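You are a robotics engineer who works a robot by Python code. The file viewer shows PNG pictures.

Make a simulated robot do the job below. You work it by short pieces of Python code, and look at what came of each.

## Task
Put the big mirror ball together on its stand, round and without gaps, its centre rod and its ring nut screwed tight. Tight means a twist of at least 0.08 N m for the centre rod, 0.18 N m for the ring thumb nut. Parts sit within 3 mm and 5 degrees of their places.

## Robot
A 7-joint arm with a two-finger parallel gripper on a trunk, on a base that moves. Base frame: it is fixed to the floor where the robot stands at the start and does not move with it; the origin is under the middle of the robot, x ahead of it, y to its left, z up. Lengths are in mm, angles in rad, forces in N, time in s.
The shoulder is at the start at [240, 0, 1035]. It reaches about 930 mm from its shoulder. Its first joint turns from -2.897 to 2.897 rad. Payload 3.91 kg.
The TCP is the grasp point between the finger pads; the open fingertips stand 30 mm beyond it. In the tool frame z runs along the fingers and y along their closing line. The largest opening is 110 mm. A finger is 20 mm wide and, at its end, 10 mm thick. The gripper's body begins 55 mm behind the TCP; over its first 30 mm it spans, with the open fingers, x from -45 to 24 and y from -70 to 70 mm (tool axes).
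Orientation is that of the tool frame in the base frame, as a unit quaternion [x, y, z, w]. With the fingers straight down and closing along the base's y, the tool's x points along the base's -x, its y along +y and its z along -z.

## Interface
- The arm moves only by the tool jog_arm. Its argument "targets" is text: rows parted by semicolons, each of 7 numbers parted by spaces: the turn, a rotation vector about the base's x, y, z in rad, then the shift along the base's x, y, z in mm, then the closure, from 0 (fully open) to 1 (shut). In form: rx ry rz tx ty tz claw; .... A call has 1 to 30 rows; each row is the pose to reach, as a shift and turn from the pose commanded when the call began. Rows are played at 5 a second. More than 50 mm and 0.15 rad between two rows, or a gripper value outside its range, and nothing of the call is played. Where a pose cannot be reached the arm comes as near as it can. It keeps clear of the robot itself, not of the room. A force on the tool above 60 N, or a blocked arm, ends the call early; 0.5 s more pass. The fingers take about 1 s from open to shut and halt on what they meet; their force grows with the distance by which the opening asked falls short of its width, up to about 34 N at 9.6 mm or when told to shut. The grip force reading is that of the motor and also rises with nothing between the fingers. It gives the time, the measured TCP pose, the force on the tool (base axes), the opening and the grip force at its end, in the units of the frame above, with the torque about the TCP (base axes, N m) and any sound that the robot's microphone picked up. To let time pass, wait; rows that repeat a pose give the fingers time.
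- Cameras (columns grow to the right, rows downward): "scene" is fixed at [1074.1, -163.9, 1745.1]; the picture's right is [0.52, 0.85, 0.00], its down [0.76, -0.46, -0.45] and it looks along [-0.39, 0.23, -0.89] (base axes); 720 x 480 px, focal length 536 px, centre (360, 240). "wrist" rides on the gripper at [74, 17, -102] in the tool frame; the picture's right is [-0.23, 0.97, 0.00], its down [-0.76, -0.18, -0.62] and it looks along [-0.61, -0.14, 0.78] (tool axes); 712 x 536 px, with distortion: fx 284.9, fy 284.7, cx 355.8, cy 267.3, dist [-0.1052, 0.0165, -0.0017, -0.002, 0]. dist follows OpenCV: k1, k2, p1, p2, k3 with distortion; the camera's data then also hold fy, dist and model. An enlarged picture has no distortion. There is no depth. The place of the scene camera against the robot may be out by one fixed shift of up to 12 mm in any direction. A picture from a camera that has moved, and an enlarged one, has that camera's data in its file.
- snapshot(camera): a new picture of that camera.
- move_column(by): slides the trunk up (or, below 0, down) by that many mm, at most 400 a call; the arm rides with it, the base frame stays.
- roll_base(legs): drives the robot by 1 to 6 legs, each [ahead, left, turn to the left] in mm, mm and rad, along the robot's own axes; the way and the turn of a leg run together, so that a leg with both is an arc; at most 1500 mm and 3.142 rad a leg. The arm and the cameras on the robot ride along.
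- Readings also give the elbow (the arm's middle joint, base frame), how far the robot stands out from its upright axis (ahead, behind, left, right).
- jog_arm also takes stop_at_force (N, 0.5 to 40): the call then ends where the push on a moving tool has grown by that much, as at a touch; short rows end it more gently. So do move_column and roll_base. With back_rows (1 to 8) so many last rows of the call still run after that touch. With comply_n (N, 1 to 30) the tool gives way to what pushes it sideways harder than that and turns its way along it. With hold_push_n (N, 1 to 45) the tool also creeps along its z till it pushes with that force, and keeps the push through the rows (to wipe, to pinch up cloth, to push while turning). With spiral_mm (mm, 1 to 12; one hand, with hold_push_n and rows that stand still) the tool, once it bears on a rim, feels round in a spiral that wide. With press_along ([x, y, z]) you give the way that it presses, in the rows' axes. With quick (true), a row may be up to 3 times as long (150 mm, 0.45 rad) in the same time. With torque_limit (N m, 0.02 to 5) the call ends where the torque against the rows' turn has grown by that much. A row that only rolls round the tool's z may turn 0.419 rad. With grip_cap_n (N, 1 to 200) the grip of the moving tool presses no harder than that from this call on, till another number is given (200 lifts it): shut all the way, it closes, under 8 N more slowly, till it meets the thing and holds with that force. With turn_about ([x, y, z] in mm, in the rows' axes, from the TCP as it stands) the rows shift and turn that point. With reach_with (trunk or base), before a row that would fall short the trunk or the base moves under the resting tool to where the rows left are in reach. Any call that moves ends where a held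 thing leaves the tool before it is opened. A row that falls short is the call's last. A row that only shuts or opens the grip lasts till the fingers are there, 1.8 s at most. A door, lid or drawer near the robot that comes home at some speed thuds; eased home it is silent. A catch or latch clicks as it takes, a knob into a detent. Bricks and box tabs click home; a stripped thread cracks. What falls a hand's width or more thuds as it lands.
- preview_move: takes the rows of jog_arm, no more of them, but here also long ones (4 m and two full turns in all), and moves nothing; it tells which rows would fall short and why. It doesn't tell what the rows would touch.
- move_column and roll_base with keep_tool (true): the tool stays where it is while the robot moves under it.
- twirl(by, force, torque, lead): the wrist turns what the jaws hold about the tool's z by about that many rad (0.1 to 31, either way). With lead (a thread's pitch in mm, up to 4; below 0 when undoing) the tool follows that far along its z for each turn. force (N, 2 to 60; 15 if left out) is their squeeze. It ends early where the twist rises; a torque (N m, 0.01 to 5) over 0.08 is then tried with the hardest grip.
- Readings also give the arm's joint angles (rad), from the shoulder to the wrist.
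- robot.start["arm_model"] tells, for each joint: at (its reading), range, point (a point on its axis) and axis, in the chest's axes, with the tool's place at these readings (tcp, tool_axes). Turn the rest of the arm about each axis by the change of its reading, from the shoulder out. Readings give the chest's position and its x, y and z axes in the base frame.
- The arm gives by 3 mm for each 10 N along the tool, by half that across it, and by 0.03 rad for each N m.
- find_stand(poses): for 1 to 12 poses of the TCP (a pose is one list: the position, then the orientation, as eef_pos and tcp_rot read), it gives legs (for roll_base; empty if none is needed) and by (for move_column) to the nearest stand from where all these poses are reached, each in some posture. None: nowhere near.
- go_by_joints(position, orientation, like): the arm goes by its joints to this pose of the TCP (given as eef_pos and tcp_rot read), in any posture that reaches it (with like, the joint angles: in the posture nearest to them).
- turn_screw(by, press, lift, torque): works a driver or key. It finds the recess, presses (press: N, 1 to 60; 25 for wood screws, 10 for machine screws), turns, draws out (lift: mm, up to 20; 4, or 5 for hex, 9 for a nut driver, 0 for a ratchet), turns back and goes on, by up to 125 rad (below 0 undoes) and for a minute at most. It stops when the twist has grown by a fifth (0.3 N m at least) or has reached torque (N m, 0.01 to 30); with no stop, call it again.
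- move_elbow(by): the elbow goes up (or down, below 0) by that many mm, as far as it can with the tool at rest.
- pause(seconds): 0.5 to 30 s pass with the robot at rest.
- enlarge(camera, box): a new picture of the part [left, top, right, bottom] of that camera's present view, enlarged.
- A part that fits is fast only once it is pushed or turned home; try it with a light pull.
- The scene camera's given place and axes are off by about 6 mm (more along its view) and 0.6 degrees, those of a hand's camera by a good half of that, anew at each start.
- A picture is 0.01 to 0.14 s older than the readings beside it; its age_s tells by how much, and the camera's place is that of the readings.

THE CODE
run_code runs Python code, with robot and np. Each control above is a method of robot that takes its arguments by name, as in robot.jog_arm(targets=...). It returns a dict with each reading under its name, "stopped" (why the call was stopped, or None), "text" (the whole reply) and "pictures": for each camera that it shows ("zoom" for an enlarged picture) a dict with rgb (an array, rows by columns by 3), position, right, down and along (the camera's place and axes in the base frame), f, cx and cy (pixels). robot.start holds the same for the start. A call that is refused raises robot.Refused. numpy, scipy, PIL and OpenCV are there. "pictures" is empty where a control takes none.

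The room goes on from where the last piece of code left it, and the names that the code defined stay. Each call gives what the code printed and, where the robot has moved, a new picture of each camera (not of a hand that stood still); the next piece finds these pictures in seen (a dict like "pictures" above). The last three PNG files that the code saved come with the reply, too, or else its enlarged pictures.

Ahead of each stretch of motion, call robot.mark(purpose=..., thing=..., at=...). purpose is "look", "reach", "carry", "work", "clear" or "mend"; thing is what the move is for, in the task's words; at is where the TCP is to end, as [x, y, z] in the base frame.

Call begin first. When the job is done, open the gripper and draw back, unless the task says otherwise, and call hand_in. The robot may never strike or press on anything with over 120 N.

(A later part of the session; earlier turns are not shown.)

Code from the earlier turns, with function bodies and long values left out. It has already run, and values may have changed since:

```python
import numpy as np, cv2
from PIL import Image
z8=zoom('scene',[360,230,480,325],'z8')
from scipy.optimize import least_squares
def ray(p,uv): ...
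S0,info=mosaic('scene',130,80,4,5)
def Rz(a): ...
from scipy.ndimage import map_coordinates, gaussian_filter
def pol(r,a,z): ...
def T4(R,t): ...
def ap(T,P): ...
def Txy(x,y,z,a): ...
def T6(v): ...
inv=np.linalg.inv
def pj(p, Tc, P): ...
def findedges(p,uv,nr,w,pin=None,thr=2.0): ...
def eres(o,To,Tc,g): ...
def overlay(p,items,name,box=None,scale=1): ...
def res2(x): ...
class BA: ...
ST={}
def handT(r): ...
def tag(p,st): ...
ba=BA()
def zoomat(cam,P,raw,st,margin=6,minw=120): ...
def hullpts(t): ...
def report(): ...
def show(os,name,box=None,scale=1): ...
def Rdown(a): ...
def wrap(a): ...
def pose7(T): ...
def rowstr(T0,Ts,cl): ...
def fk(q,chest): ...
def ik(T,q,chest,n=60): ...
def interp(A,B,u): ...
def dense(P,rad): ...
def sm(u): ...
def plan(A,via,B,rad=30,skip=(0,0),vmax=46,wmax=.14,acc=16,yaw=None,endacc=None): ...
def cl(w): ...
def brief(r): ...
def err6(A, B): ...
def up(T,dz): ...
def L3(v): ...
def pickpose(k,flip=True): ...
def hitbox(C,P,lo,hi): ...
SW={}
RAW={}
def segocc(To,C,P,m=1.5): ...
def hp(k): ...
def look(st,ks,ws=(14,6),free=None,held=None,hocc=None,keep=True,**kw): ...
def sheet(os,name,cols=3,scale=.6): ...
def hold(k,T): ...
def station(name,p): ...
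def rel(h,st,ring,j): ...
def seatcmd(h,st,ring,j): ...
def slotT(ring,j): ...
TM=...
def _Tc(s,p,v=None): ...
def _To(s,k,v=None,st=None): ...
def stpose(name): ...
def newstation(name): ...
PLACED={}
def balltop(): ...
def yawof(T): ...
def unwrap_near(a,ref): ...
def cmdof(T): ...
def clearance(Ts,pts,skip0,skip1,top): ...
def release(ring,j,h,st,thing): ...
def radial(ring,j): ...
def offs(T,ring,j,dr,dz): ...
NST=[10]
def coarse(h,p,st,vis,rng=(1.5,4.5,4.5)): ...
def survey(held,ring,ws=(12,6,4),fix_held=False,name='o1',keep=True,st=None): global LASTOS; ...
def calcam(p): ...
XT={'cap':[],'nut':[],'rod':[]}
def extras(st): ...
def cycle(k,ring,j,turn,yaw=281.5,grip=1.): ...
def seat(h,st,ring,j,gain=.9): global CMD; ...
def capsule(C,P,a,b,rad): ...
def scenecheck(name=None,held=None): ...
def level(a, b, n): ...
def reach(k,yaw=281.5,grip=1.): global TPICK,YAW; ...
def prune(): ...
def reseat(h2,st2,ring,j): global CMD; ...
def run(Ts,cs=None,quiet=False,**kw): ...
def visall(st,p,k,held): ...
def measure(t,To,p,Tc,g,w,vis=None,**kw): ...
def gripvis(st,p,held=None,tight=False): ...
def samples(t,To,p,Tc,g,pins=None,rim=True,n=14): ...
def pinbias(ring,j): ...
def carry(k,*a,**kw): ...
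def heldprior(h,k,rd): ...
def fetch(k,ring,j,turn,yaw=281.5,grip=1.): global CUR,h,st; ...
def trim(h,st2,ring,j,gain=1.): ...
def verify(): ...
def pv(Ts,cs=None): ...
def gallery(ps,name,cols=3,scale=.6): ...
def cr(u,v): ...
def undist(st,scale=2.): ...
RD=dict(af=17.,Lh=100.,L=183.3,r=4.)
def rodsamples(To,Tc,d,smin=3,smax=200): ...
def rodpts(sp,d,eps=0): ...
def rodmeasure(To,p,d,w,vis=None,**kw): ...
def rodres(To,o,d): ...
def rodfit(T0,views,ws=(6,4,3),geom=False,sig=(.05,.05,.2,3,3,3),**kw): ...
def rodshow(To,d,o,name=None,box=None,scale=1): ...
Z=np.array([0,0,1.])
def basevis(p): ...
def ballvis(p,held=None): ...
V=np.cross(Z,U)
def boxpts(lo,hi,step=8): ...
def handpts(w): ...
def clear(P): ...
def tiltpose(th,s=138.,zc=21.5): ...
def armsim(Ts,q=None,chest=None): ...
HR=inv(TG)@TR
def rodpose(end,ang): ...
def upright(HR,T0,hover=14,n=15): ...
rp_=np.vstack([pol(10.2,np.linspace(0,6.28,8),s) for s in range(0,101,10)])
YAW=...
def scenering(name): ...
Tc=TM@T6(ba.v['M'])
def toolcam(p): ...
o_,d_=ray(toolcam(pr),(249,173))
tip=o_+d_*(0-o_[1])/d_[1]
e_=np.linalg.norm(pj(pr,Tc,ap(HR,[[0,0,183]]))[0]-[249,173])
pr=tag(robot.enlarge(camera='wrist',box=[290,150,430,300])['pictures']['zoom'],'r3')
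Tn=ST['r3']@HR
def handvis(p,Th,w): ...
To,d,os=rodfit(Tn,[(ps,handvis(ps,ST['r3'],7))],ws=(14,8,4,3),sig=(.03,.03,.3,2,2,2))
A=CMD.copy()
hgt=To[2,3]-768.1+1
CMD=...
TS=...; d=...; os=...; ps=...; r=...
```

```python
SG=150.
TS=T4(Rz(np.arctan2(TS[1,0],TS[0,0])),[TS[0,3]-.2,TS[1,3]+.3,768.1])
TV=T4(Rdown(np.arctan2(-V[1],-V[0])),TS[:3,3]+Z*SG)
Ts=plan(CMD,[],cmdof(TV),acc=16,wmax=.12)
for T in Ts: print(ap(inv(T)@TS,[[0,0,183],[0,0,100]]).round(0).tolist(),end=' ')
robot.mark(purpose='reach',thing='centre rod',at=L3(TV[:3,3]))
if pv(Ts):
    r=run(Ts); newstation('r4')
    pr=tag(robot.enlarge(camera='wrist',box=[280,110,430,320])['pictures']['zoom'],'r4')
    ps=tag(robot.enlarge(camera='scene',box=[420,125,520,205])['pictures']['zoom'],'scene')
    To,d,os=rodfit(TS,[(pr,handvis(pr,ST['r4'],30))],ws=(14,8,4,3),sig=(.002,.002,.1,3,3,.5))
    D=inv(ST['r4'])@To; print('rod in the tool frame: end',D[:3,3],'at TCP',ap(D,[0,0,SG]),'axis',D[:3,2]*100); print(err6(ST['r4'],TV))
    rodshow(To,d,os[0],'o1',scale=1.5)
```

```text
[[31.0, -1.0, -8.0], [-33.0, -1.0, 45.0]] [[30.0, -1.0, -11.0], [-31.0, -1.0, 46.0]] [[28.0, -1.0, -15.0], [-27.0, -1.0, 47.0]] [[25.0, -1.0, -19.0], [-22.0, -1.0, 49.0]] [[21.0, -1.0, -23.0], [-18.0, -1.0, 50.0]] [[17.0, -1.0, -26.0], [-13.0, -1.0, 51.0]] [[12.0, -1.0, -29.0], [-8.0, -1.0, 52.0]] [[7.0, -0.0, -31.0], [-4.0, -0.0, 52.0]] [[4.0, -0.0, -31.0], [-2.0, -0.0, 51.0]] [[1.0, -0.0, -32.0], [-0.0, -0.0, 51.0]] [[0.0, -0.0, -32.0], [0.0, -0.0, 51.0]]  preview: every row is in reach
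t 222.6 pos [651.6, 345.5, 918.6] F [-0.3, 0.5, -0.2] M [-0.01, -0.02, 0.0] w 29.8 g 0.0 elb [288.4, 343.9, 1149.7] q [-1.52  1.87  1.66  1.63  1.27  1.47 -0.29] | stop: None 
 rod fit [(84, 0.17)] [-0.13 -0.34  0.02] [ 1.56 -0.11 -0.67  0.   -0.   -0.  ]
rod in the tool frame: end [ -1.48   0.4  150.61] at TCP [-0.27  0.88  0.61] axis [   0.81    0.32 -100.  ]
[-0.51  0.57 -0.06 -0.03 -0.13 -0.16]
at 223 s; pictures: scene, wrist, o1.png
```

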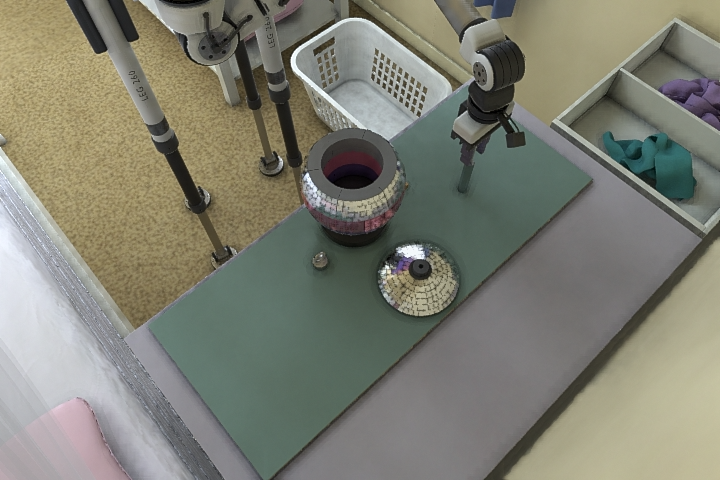

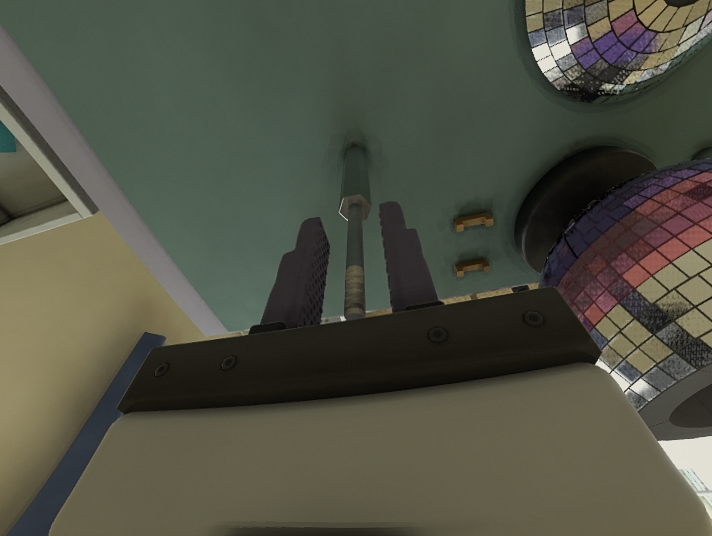

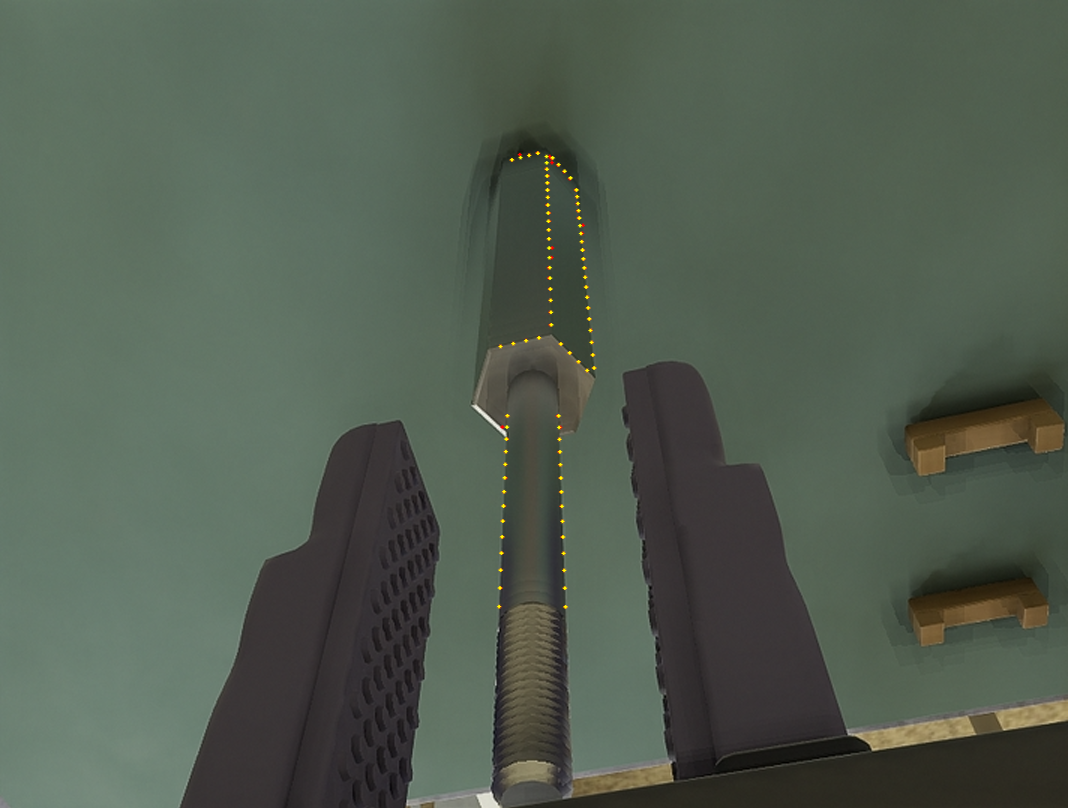

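```python
C=ap(inv(To),ba.Tc(pr)[:3,3]); a0=np.arctan2(C[1],C[0]); ss=np.arange(159,180,.03); im=pr['rgb'].astype(float).mean(2); spec=0; pit=np.arange(.6,2.6,.01)
for da in (-.6,-.4,-.2,0,.2,.4,.6):
    uv=pj(pr,ba.Tc(pr),ap(To,pol(3.9,a0+da,ss)))-.5; v=map_coordinates(im,[uv[:,1],uv[:,0]],order=1); v=v-gaussian_filter(v,50)
    spec=spec+np.array([abs((v*np.exp(2j*np.pi*ss/p_)).sum()) for p_ in pit])
print('pitch',pit[np.argsort(-spec)[:5]])
r=run([CMD.copy()],1.)
STUD=ba.v['B'][:3].copy()
if 5<r['gripper_width']<9:
    HR2=inv(ST['r4'])@To; HR2[1,3]=0
    yw=np.radians(368); H=cmdof(T4(Rdown(yw),STUD+Z*(SG+24)))
    a=CMD[:3,3].copy(); a[2]=963+SG+8; b=H[:3,3].copy(); b[2]=963+SG+42
    Ts=plan(CMD,[a,b],H,rad=[(110,70),(50,45)],skip=(25,70),yaw=yw-YAW,endacc=8)
    w=1e9
    for A_,B_ in zip([CMD]+Ts[:-1],Ts):
        for u in (0,.33,.66):
            e_=ap(interp(A_,B_,u),[0,0,SG]); rr=np.linalg.norm(e_[:2]-STUD[:2])
            w=min(w,max(e_[2]-963,46-rr,np.hypot(max(rr-10,0),max(e_[2]-903,0))-100))
    print(len(Ts),'clearance',w)
    if w>12 and pv(Ts):
        robot.mark(purpose='carry',thing='centre rod',at=L3(STUD+Z*(SG+12)))
        r=run(Ts); YAW=yw
```

```text
pitch [1.26 1.27 1.25 1.28 1.24]
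t 223.6 pos [652.4, 345.3, 917.5] F [-0.3, -0.7, 0.4] M [-0.03, 0.04, -0.01] w 7.4 g 34.6 elb [291.3, 341.0, 1146.6] q [-1.52  1.87  1.66  1.64  1.27  1.47 -0.29] | stop: None 
18 clearance 27.8059777946944
 preview: every row is in reach
t 227.5 pos [593.0, 110.3, 1018.0] F [0.1, -0.6, -1.8] M [0.0, 0.0, 0.03] w 7.4 g 34.2 elb [315.0, 334.7, 1156.9] q [-1.44  1.86  1.21  2.13  1.13  1.71 -2.48] | stop: None
at 228 s; pictures: scene, wrist
```

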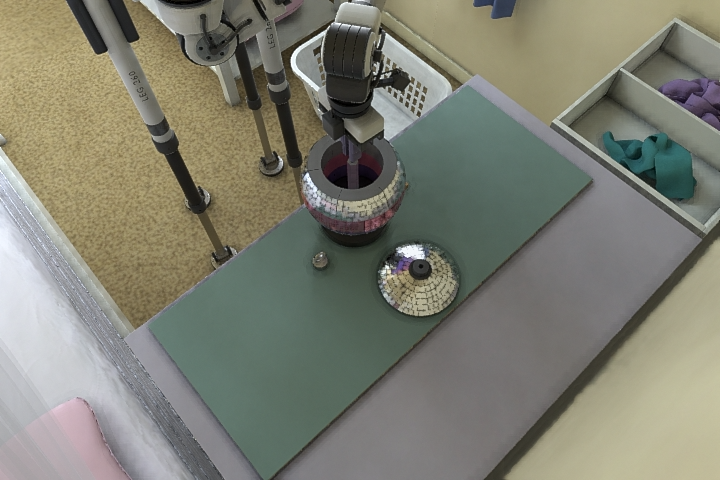

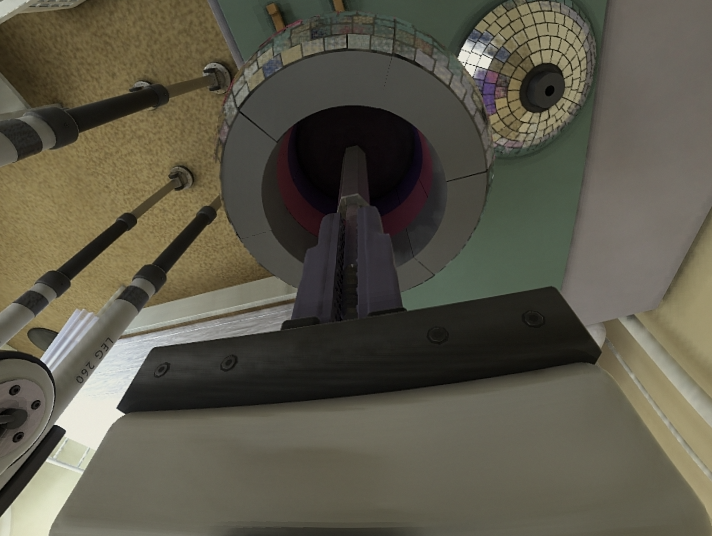

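```python
def ringfix(name=None,w=5):
    st=str(NST[0]); NST[0]+=1; newstation(st); ks=[k for (r_,j),k in PLACED.items() if r_==2]; os=[]
    P=np.vstack([ap(ba.To(k),hp(k)) for k in ks]); p=zoomat('wrist',P[P[:,2]>950],RAW[st],st)
    for w_ in (10,w,3):
        os=[ba.see(p,k,w_,st=st,vis=visall(st,p,k,None),n=24) for k in ks]; ba.solve(free=['st'+st],it=3,obs=os)
    print(' st',st,[(len(o['q']),round(float(np.median(abs(ba.r(o)))),2)) for o in os if len(o['q'])],'dst',np.degrees(ba.v['st'+st][:3]),ba.v['st'+st][3:])
    if name: show(os,name,scale=1.3)
    return st
def rodlook(st,name='o1',HRg=None):
    pr=tag(robot.enlarge(camera='wrist',box=[300,125,410,225])['pictures']['zoom'],st); Th=ba.Th(st)
    pr['rgb']=np.clip((pr['rgb']/255.)**.6*330,0,255).astype(np.uint8)
    To,d,os=rodfit(Th@HRg,[(pr,handvis(pr,Th,SW[st]))],ws=(12,6,4),sig=(.01,.01,.1,1.5,1.5,.5))
    im=rodshow(To,d,os[0],None,scale=1.5)
    for z in (0,12):
        for u,v in pj(pr,ba.Tc(pr),STUD+pol(4,np.linspace(0,6.28,14),z)): cv2.circle(im,(int(u*1.5),int(v*1.5)),1,(0,255,255),-1)
    Image.fromarray(im).save(name+'.png'); D=inv(Th)@To
    print(' end - stud foot',To[:3,3]-STUD,'axis %',To[:3,2]*100,'| in hand: end',D[:3,3],'at TCP',ap(D,[0,0,SG]))
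    return To
st=ringfix('o2'); To=rodlook(st,HRg=HR2); print('hand-cmd',err6(ba.Th(st),CMD))
ps=tag(robot.enlarge(camera='scene',box=[300,120,410,200])['pictures']['zoom'],'scene'); Image.fromarray(ps['rgb']).save('o3.png')
XT['cap'].append(tag(robot.enlarge(camera='wrist',box=[450,0,610,165])['pictures']['zoom'],st))
```

```text
st 35 [(3, 0.06), (15, 0.42), (48, 0.1), (48, 0.21), (47, 0.13), (45, 0.17)] dst [-0.01  0.   -0.  ] [-0.04  0.53  0.44]
 rod fit [(58, 0.13)] [0.15 0.33 0.  ] [-1.62 -0.2   1.1   0.    0.   -0.  ]
 end - stud foot [-0.75  0.76 24.86] axis % [  0.26   0.22 100.  ] | in hand: end [  0.14  -0.2  149.52] at TCP [ 0.49 -0.1  -0.47]
hand-cmd [-0.2   0.92 -0.61  0.01  0.13 -0.16]
at 228 s; pictures: o2.png, o1.png, o3.png
```

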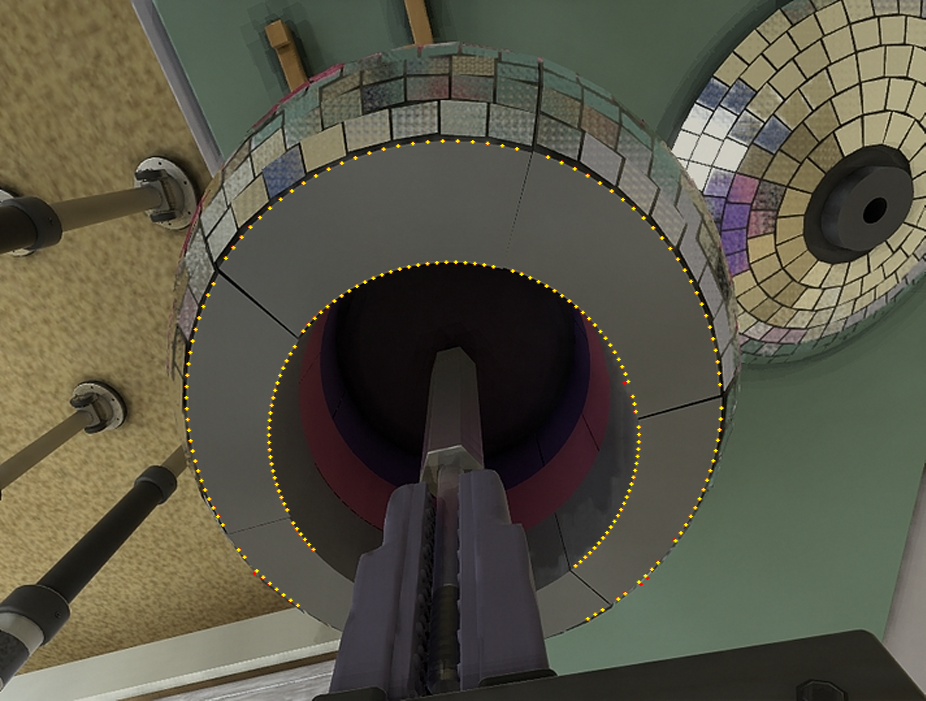

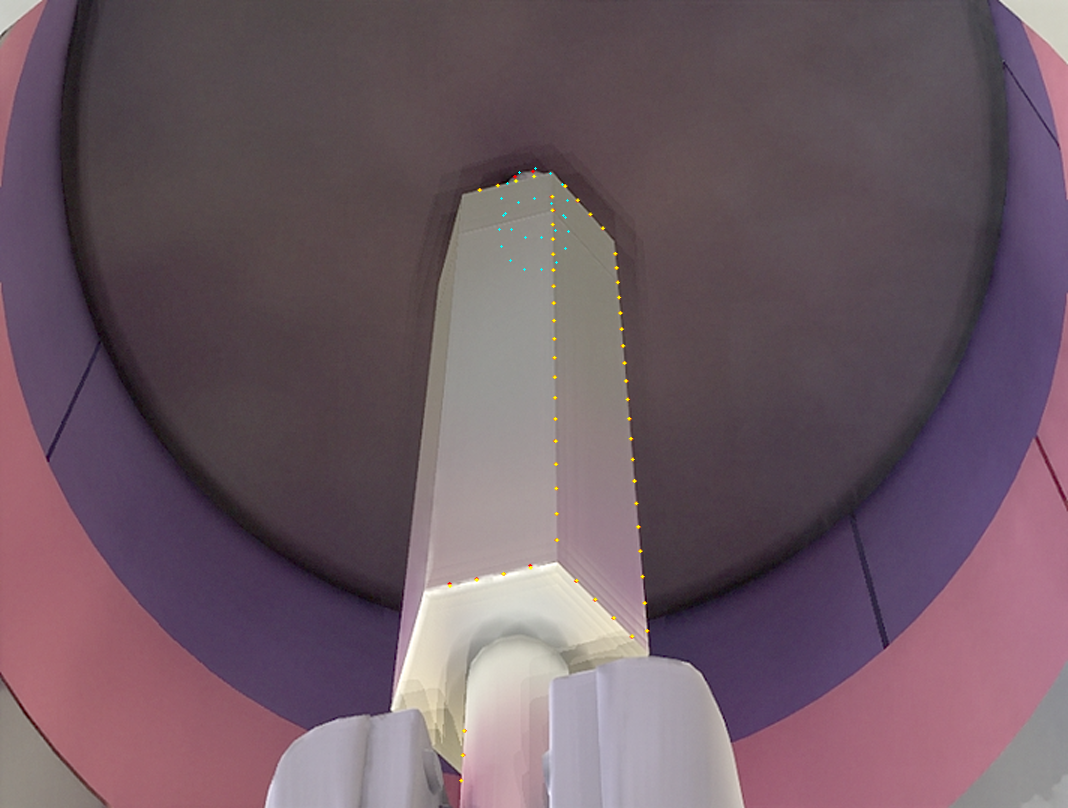

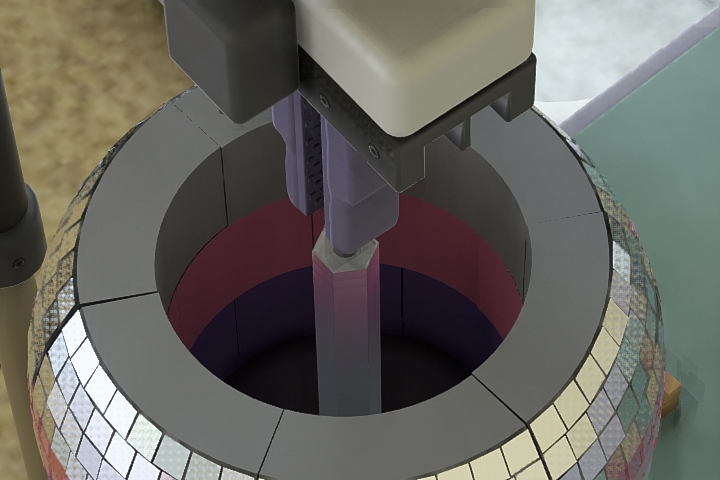

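```python
HR2=inv(ba.Th(st))@To
want=T4(Rz(np.arctan2(To[1,0],To[0,0])),STUD)
Tz=want@inv(To)@CMD     # command with the rod plumb and its end on the plate
Tz[:2,3]-=.15*(STUD-To[:3,3])[:2]
r=run([up(Tz,z) for z in (21,17,14,12,10,8,6,4,2)],stop_at_force=5)
if r['stopped']: CMD=up(Tz,r['eef_pos'][2]+.6-Tz[2,3])
print(r['text'][-250:])
st=ringfix(); To=rodlook(st,HRg=HR2); print('hand-cmd',err6(ba.Th(st),CMD))
```

```text
t 229.9 pos [593.2, 109.6, 998.0] F [0.4, 0.3, 1.5] M [-0.02, -0.01, 0.03] w 7.4 g 34.3 elb [315.5, 335.2, 1151.4] q [-1.44  1.84  1.25  2.15  1.17  1.68 -2.48] | stop: stopped in row 9: the force on the tool changed by as much as was asked; the commanded pose now lies on the row's line, as far along as the tool got 
chest position: [139.6, -0.3, 1044.4]
chest axes: [[1.0, 0.0, 0.0], [0.0, 1.0, 0.0], [0.0, 0.0, 1.0]]
stopped in row 9: the force on the tool changed by as much as was asked; the commanded pose now lies on the row's line, as far along as the tool got
 st 36 [(14, 0.34), (47, 0.12), (48, 0.26), (48, 0.15), (40, 0.11)] dst [-0.01  0.   -0.  ] [0.31 0.53 0.16]
 rod fit [(58, 0.09)] [ 0.    0.04 -0.17] [-0.13  0.03  0.13  0.    0.   -0.  ]
 end - stud foot [-0.25  0.04  5.67] axis % [  0.09   0.09 100.  ] | in hand: end [  0.27  -0.17 149.4 ] at TCP [ 0.53 -0.07 -0.6 ]
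hand-cmd [-0.24  0.94 -0.48 -0.08  0.17 -0.15]
at 230 s; pictures: scene, wrist, o1.png
```

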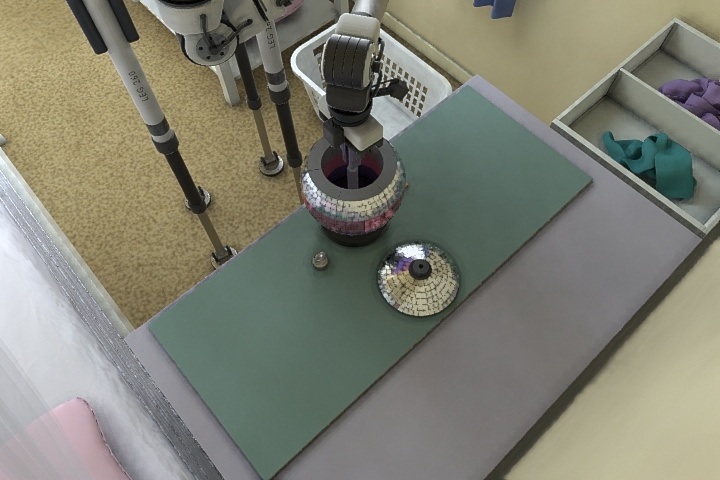

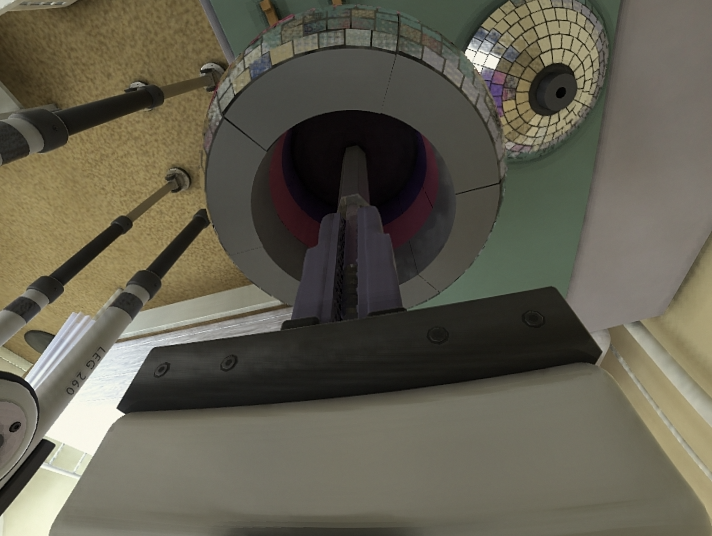

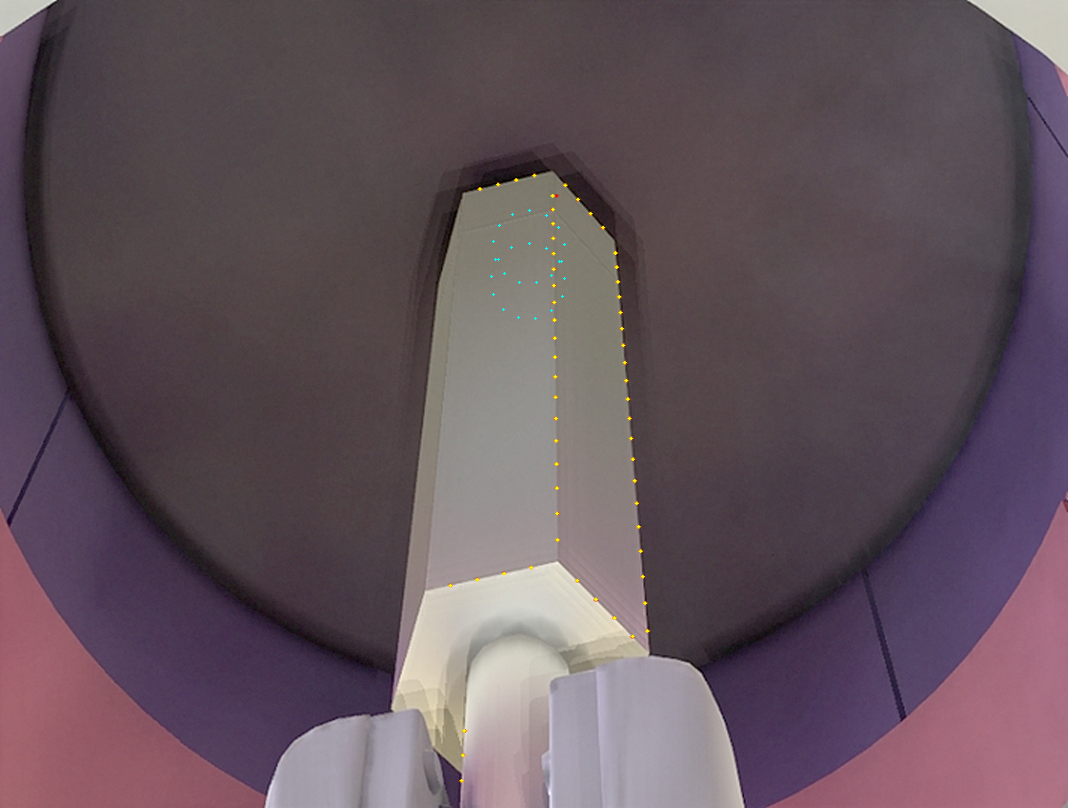

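```python
robot.mark(purpose='work',thing='centre rod',at=L3(STUD+Z*149.4))
zt_=CMD[:3,2]; angs=np.r_[.15,.45,np.arange(.85,4.9,.4),5.05,5.15]
rows='; '.join('%.5f %.5f %.5f 0 0 0 1'%tuple(zt_*a_) for a_ in angs)
r=robot.jog_arm(targets=rows,hold_push_n=5,torque_limit=.15); R_=r; brief(r); print(r['text'][-420:])
CMD=handT(r); YAW-=5.15
st=ringfix(); To=rodlook(st,HRg=HR2)
```

```text
t 233.7 pos [594.1, 109.6, 996.7] F [1.5, 1.9, 5.6] M [-0.02, 0.07, 0.02] w 7.4 g 33.5 elb [367.6, 337.2, 1035.3] q [-1.29  1.5   1.06  2.15  1.34  2.03  2.54] | stop: None 
h: 7.4
grip_force: 33.5
joint angles: [-1.29, 1.496, 1.065, 2.154, 1.34, 2.033, 2.543]
elbow: [367.6, 337.2, 1035.3]
joints allow a turn about the tool's z of: [0.349, -3.665]
trunk travel left (down, up): [-559.0, 123.0]
robot x, y, heading: [-2.7, -0.8, -0.003]
stands out: [646.0, 340.0, 412.0, 340.0]
chest position: [139.4, -0.2, 1044.5]
chest axes: [[1.0, 0.0, 0.0002], [0.0, 1.0, -0.0001], [-0.0002, 0.0001, 1.0]]
 st 37 [(18, 0.15), (47, 0.21), (48, 0.11), (48, 0.33), (34, 0.09)] dst [-0.   -0.01 -0.  ] [-0.72 -0.19  0.23]
 rod fit [(58, 0.1)] [ 0.03  0.05 -0.18] [-0.13  0.09 -0.01  0.   -0.   -0.  ]
 end - stud foot [-0.22 -0.07  4.4 ] axis % [ -0.14   0.03 100.  ] | in hand: end [  0.28  -0.12 149.54] at TCP [ 0.51 -0.08 -0.46]
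at 234 s; pictures: scene, wrist, o1.png
```

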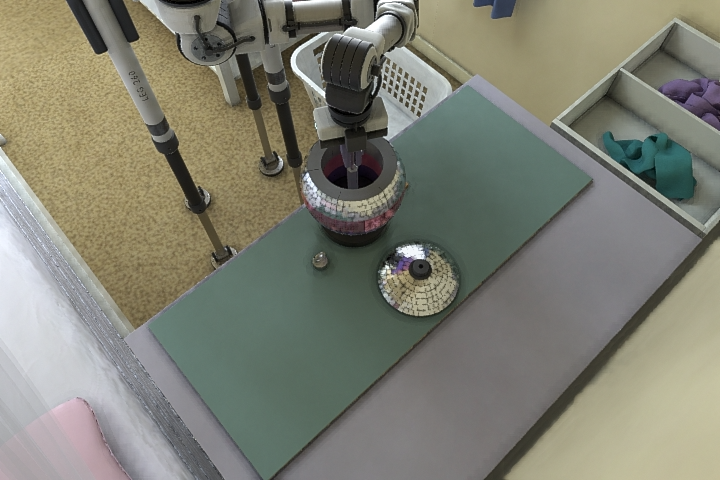

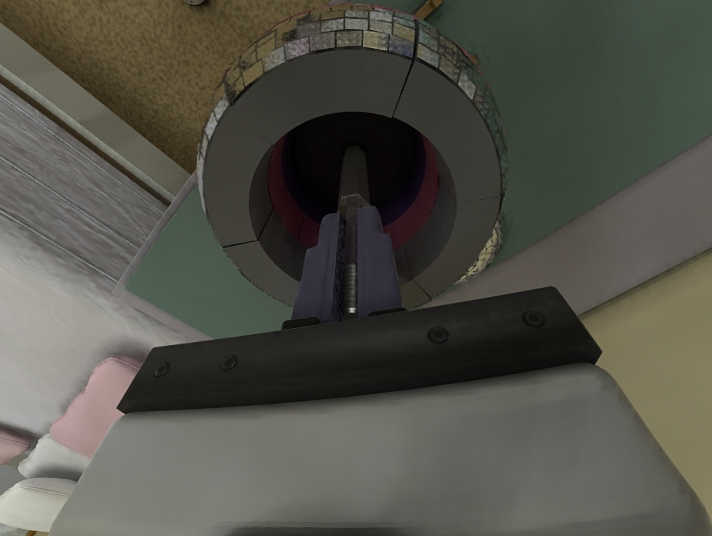

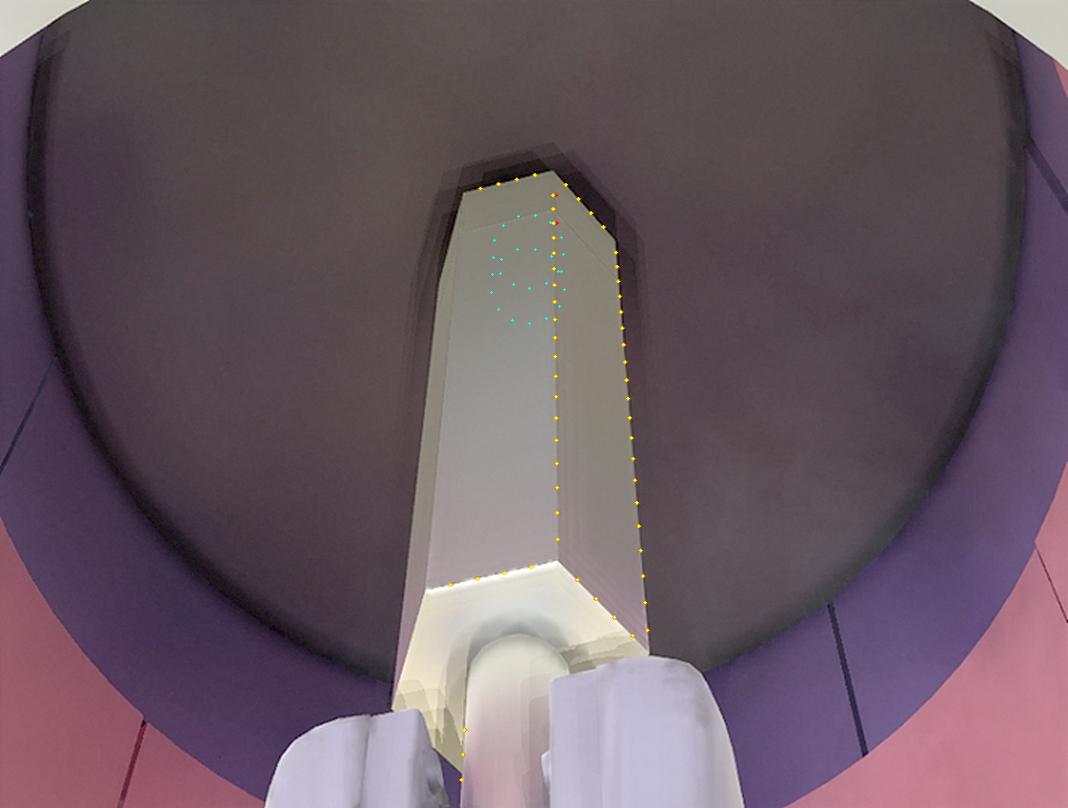

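```python
r=robot.twirl(by=29,force=20,torque=.13,lead=1.25); R_=r; print(r['text']); CMD=handT(r)
```

```text
time: 296.6
eef_pos: [595.0, 110.4, 992.2]
tcp_rot: [0.16, 0.987, 0.001, -0.003]
wrist_force: [0.1, 1.0, 0.4]
mean force: [0.09, -0.03, 0.01]
moment: [0.0, 0.01, 0.0]
gripper_width: 14.4
grip_force: 0.0
joint angles: [-1.306, 1.511, 1.084, 2.161, 1.337, 2.009, 2.571]
elbow: [366.0, 340.2, 1038.4]
trunk travel left (down, up): [-559.0, 123.0]
robot x, y, heading: [-2.7, -0.8, -0.003]
stands out: [645.0, 340.0, 413.0, 340.0]
chest position: [139.1, 0.0, 1043.8]
chest axes: [[1.0, 0.0, 0.0], [0.0, 1.0, 0.0], [0.0, 0.0, 1.0]]
fingers rolled: 18.85
strokes: 7
at 297 s; pictures: scene, wrist
```

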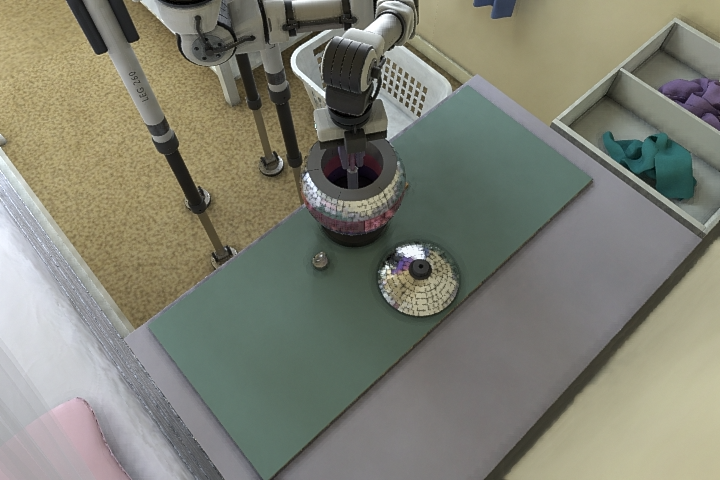

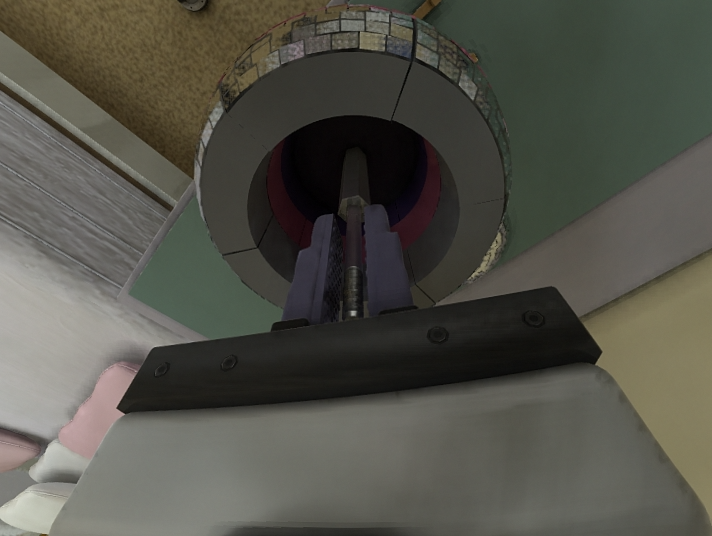

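```python
print(r['stopped'],[k for k in r.keys()])
def rodlook2(st,name='o1',z=.5):
    pr=tag(robot.enlarge(camera='wrist',box=[295,125,415,325])['pictures']['zoom'],st); Th=ba.Th(st)
    pr['rgb']=np.clip((pr['rgb']/255.)**.6*330,0,255).astype(np.uint8); best=None
    for a_ in np.radians(np.arange(0,60,6)):
        T0=T4(Rz(a_),STUD+Z*z); o=rodmeasure(T0,pr,RD,4,handvis(pr,Th,SW[st])); m=o['sp'][:,0]!=1
        s_=np.sum(abs(rodres(T0,o,RD))[m]<1.5)
        if best is None or s_>best[0]: best=(s_,T0)
    To,d,os=rodfit(best[1],[(pr,handvis(pr,Th,SW[st]))],ws=(6,4,3),sig=(.002,.002,.2,.2,.2,3))
    rodshow(To,d,os[0],name,scale=1.5); print(' end - stud foot',To[:3,3]-STUD,'axis %',To[:3,2]*100,'turn',np.degrees(np.arctan2(To[1,0],To[0,0]))%60); return To
st=ringfix(); To=rodlook2(st)
r=robot.twirl(by=12,force=20,torque=.13,lead=1.25); R_=r; print(r['text']); CMD=handT(r)
st=ringfix(); To=rodlook2(st,'o2',0)
```

```text
None ['stopped', 'text', 'time', 'eef_pos', 'tcp_rot', 'wrist_force', 'mean force', 'moment', 'gripper_width', 'grip_force', 'joint angles', 'elbow', 'trunk travel left (down, up)', 'robot x, y, heading', 'stands out', 'chest position', 'chest axes', 'fingers rolled', 'strokes', 'pictures']
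 st 38 [(12, 0.17), (47, 0.15), (48, 0.22), (48, 0.27), (33, 0.2), (4, 2.19)] dst [ 0.01  0.   -0.  ] [ 0.38 -0.65  0.48]
 rod fit [(82, 0.12)] [-0.17 -0.02  6.5 ] [-0.15  0.08  0.62  0.    0.    0.  ]
 end - stud foot [-0.17 -0.03  1.12] axis % [ -0.21   0.22 100.  ] turn 42.50231386826373
time: 328.3
eef_pos: [595.1, 110.8, 992.0]
tcp_rot: [0.955, -0.298, -0.002, 0.0]
wrist_force: [0.0, 0.5, -0.7]
mean force: [-0.14, -0.05, 0.01]
moment: [0.01, 0.01, -0.01]
gripper_width: 14.3
grip_force: 0.0
joint angles: [-1.445, 1.845, 1.265, 2.159, 1.173, 1.665, -0.169]
elbow: [316.3, 335.8, 1151.0]
trunk travel left (down, up): [-558.0, 124.0]
robot x, y, heading: [-2.7, -0.8, -0.003]
stands out: [669.0, 340.0, 411.0, 340.0]
chest position: [139.1, 0.0, 1043.8]
chest axes: [[1.0, 0.0, 0.0], [0.0, 1.0, 0.0], [0.0, 0.0, 1.0]]
fingers rolled: 3.211
strokes: 4
stopped: it turns too hard, or the strokes slip, at about 0.11 N m
 st 39 [(48, 0.07), (47, 0.1), (12, 0.69), (6, 0.73), (46, 0.24), (48, 0.14)] dst [-0.02 -0.01 -0.  ] [-0.01  1.33  0.14]
 rod fit [(84, 0.12)] [ 0.03 -0.03  1.88] [ 0.05  0.18  0.27  0.   -0.   -0.  ]
 end - stud foot [-0.1   0.16  0.27] axis % [  0.01  -0.08 100.  ] turn 49.87982069510193
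at 328 s; pictures: scene, wrist, o1.png, o2.png
```

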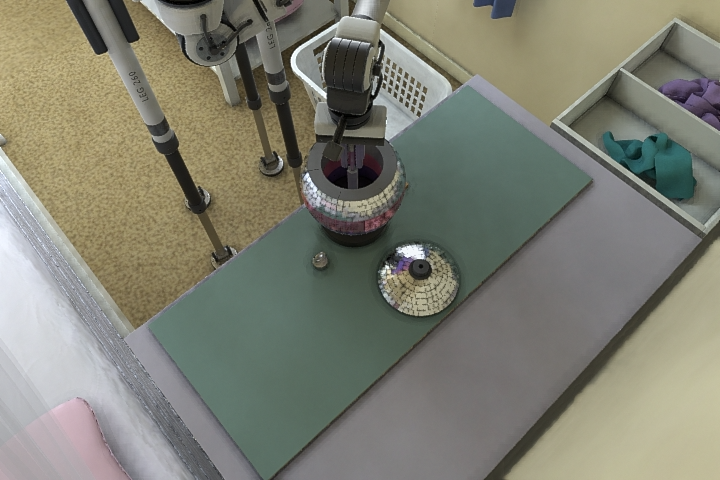

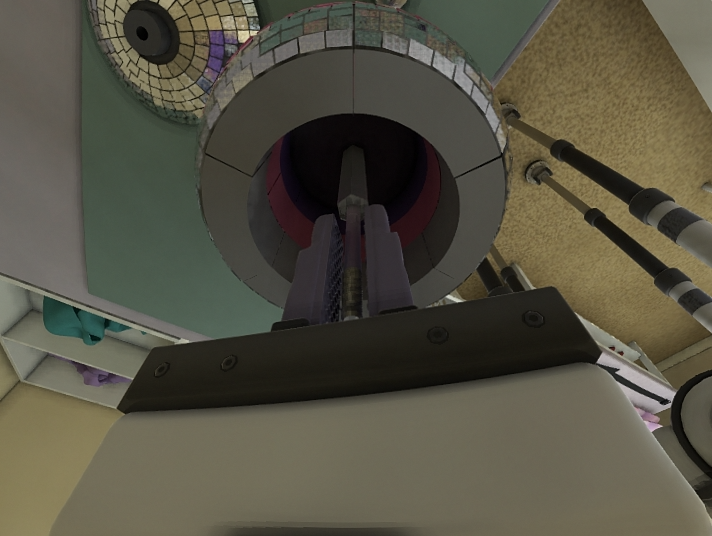

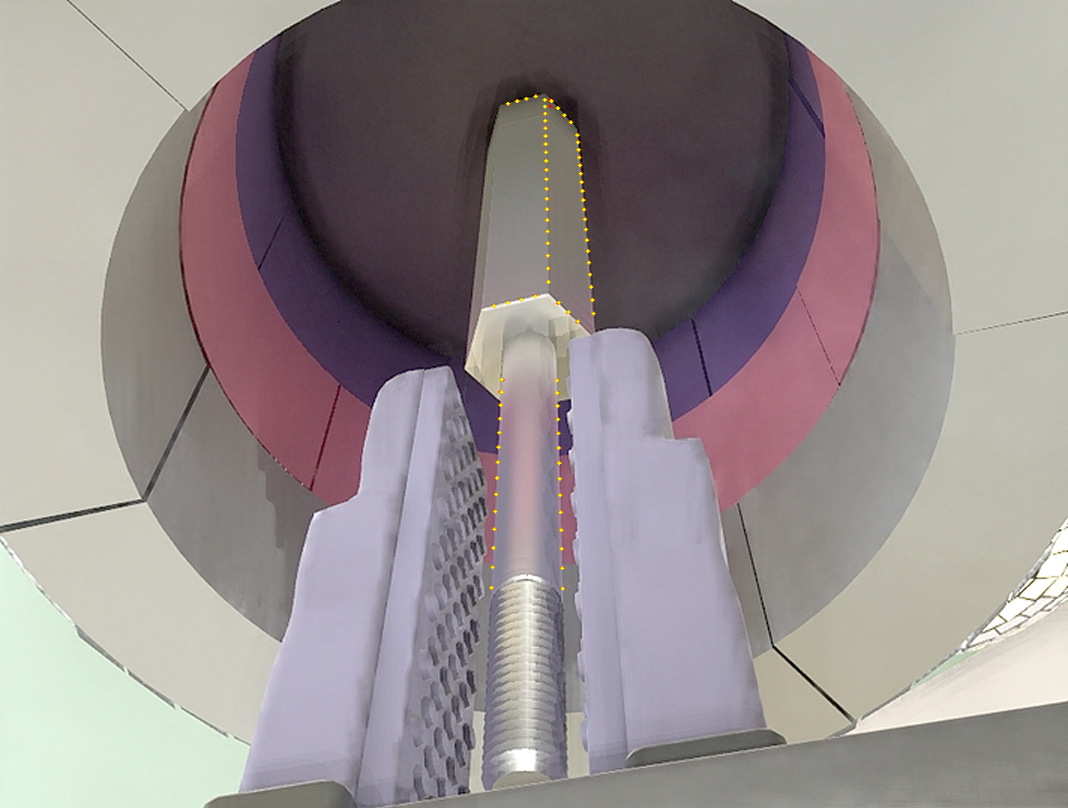

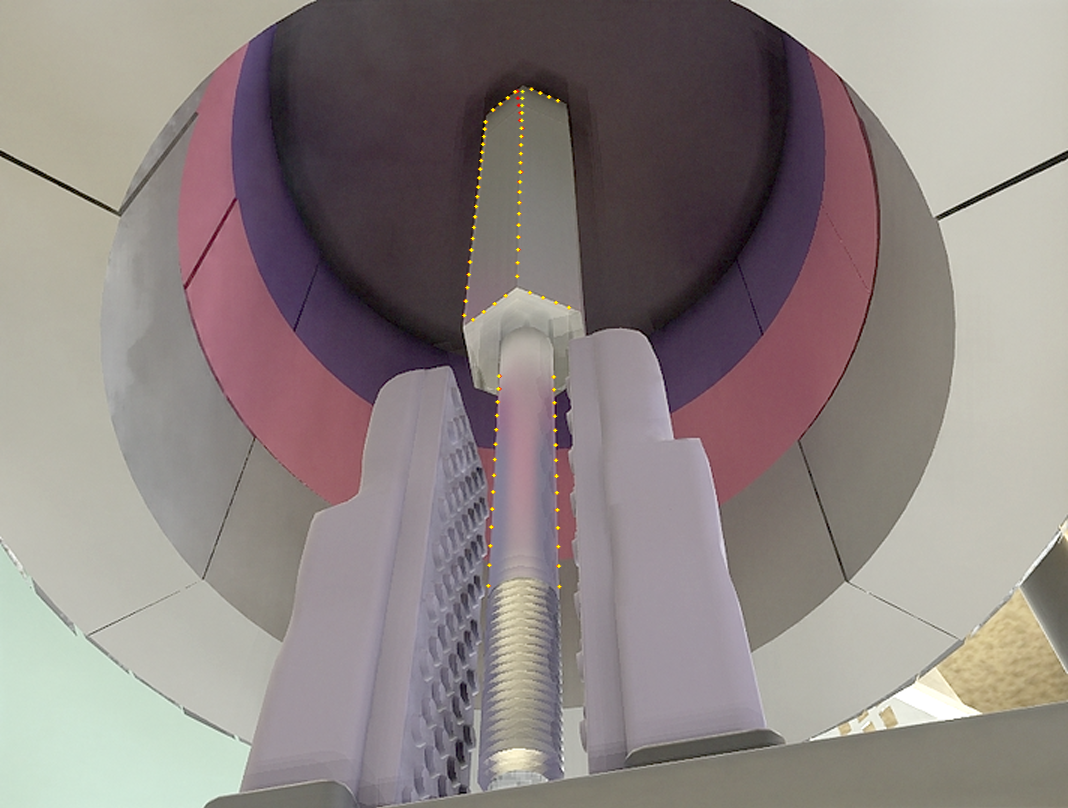

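```python
D=inv(ba.Th(st))@To; print('rod at TCP',ap(D,[0,0,149]))
r=robot.jog_arm(targets='0 0 0 0 0 0 1',grip_cap_n=200); R_=r; brief(r)
zt_=handT(r)[:3,2]
rows='; '.join('%.5f %.5f %.5f 0 0 0 1'%tuple(zt_*a_) for a_ in np.arange(1,11)*.05)
r=robot.jog_arm(targets=rows,torque_limit=.13); R_=r; brief(r); print(r['text'][-260:]); CMD=handT(r); CL=1.
ms=[r['moment'][2]]
for i in range(3): ms.append(robot.pause(seconds=.5)['moment'][2])
print(ms)
st=ringfix(); To2=rodlook2(st,'o1',0)
```

```text
rod at TCP [-0.13 -0.06 -0.1 ]
t 329.1 pos [595.1, 110.7, 992.0] F [0.1, 0.5, -0.6] M [-0.01, -0.02, -0.02] w 7.2 g 33.9 elb [316.3, 335.8, 1151.0] q [-1.44  1.84  1.26  2.16  1.17  1.66 -0.17] | stop: None 
t 332.6 pos [594.1, 111.1, 991.9] F [0.3, -1.1, 1.6] M [-0.04, -0.01, 0.11] w 7.1 g 33.7 elb [323.2, 337.8, 1128.2] q [-1.42  1.77  1.23  2.16  1.21  1.73  0.3 ] | stop: None 
s z of: [2.793, -1.222]
trunk travel left (down, up): [-558.0, 124.0]
robot x, y, heading: [-2.7, -0.8, -0.003]
stands out: [655.0, 340.0, 413.0, 340.0]
chest position: [139.0, 0.0, 1043.8]
chest axes: [[1.0, 0.0, 0.0002], [0.0, 1.0, 0.0], [-0.0002, 0.0, 1.0]]
[0.11, 0.07, 0.08, 0.09]
 st 40 [(48, 0.13), (48, 0.08), (24, 0.1), (28, 0.28), (48, 0.1)] dst [-0.01 -0.    0.  ] [0.11 0.85 0.17]
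 rod fit [(113, 0.13)] [ 0.02 -0.02  1.25] [-0.03  0.07  0.47 -0.   -0.    0.  ]
 end - stud foot [-0.07  0.02  0.47] axis % [  0.01  -0.05 100.  ] turn 49.248054423620275
at 334 s; pictures: scene, wrist, o1.png
```

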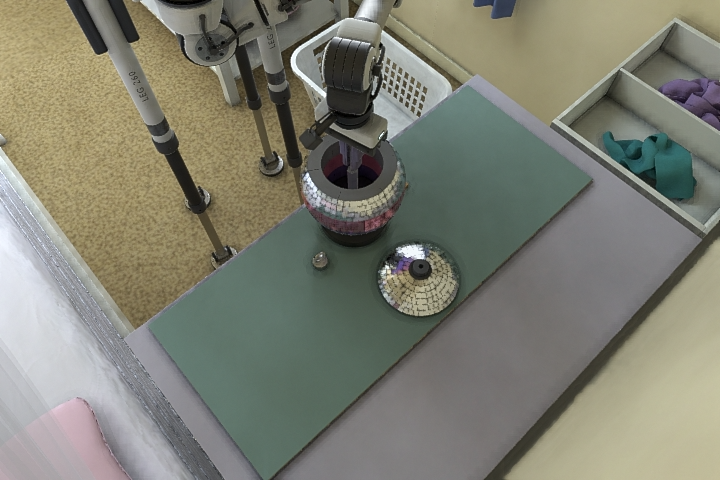

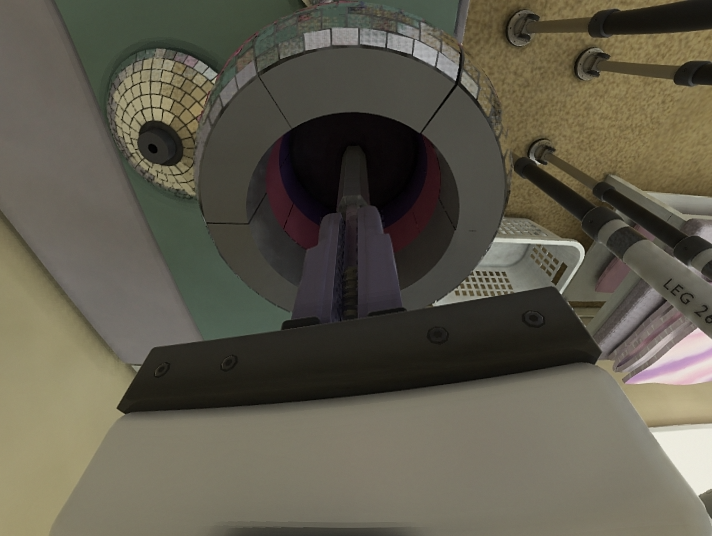

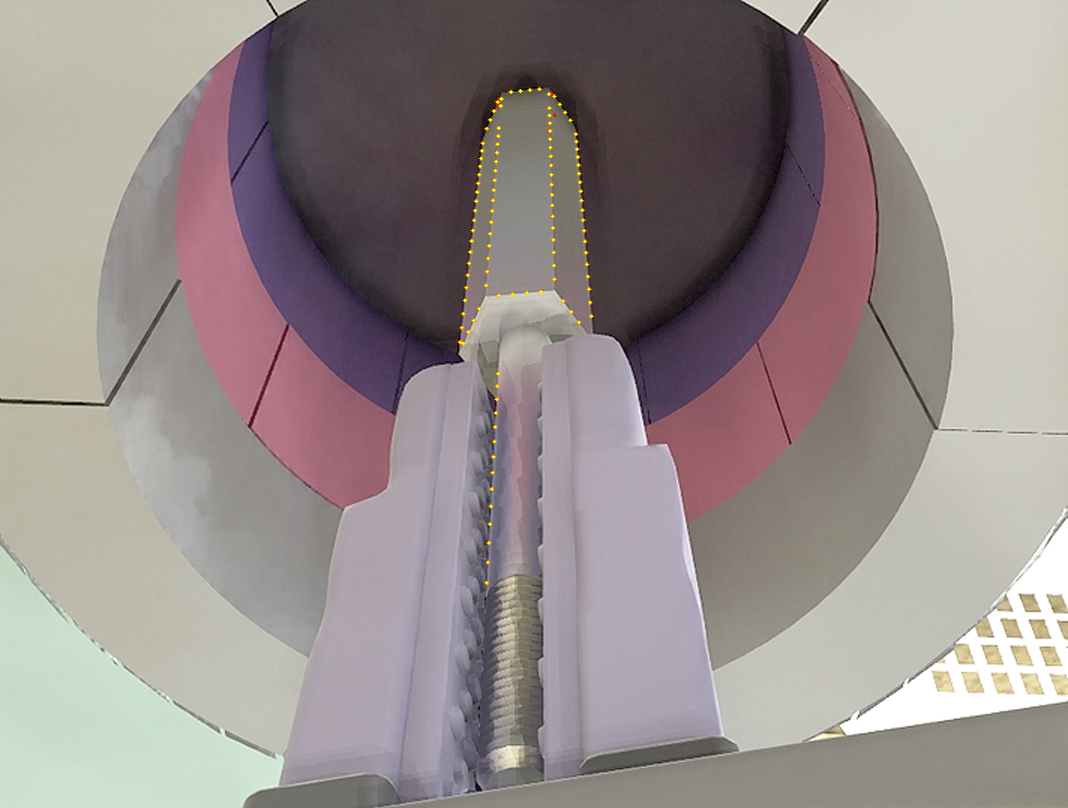

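```python
def circmeasure(p,To,r_,z,w,n=48,pol_=0,vis=None,rng=(0,2*np.pi)):
    a_=np.linspace(*rng,n,endpoint=False); Tc=ba.Tc(p); P=ap(To,pol(r_,a_,z)); uv=pj(p,Tc,P); t=pj(p,Tc,ap(To,pol(r_,a_+1e-3,z)))-uv; t/=np.linalg.norm(t,axis=1)[:,None]
    nr=np.stack([t[:,1],-t[:,0]],1); out=pj(p,Tc,ap(To,pol(r_+.1,a_,z)))-uv; nr*=np.sign((nr*out).sum(1))[:,None]*(pol_ or 1)
    q,ok=findedges(p,uv,nr,w,pin=np.full(n,bool(pol_)))
    if vis is not None: ok&=vis(P)
    return dict(p=p,a=a_[ok],nr=nr[ok],q=q[ok])
def circres(o,To,r_,z): return ((pj(o['p'],ba.Tc(o['p']),ap(To,pol(r_,o['a'],z)))-o['q'])*o['nr']).sum(1)
capv=[XT['cap'][i] for i in (0,2,3,4)]+[S0]
x=np.array([779.9,148.8,827.9,4.5,14.])
for w in (10,6,4):
    To=Txy(*x[:3],0); oh=[circmeasure(p,To,x[3],0,w*.6,24,1) for p in capv]; ok_=[circmeasure(p,To,x[4],0,w,48) for p in capv]
    x=least_squares(lambda x:np.concatenate([circres(o,Txy(*x[:3],0),x[3],0) for o in oh]+[circres(o,Txy(*x[:3],0),x[4],0) for o in ok_]),x,loss='cauchy',f_scale=.8).x
print('knob top',x); CAPC=x[:3].copy(); RH,RK=x[3:]; To=Txy(*CAPC,0)
ims=[]
for p,box in ((XT['cap'][3],None),(XT['cap'][4],None),(tag(z8,'scene'),None)):
    A_=np.linspace(0,6.28,60); it=[(pj(p,ba.Tc(p),ap(To,pol(r_,A_,z))),c) for r_,z,c in ((RH,0,(255,255,0)),(RK,0,(255,255,0)),(RK,-13,(0,255,255)),(79.4,-52,(255,0,0)),(79.4,-59.8,(0,0,255)))]
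    ims.append(overlay(p,it,'o%d'%(len(ims)+1),scale=1.6))
```

```text
knob top [779.79 148.76 828.07   4.65  14.98]
at 334 s; pictures: o1.png, o2.png, o3.png
```

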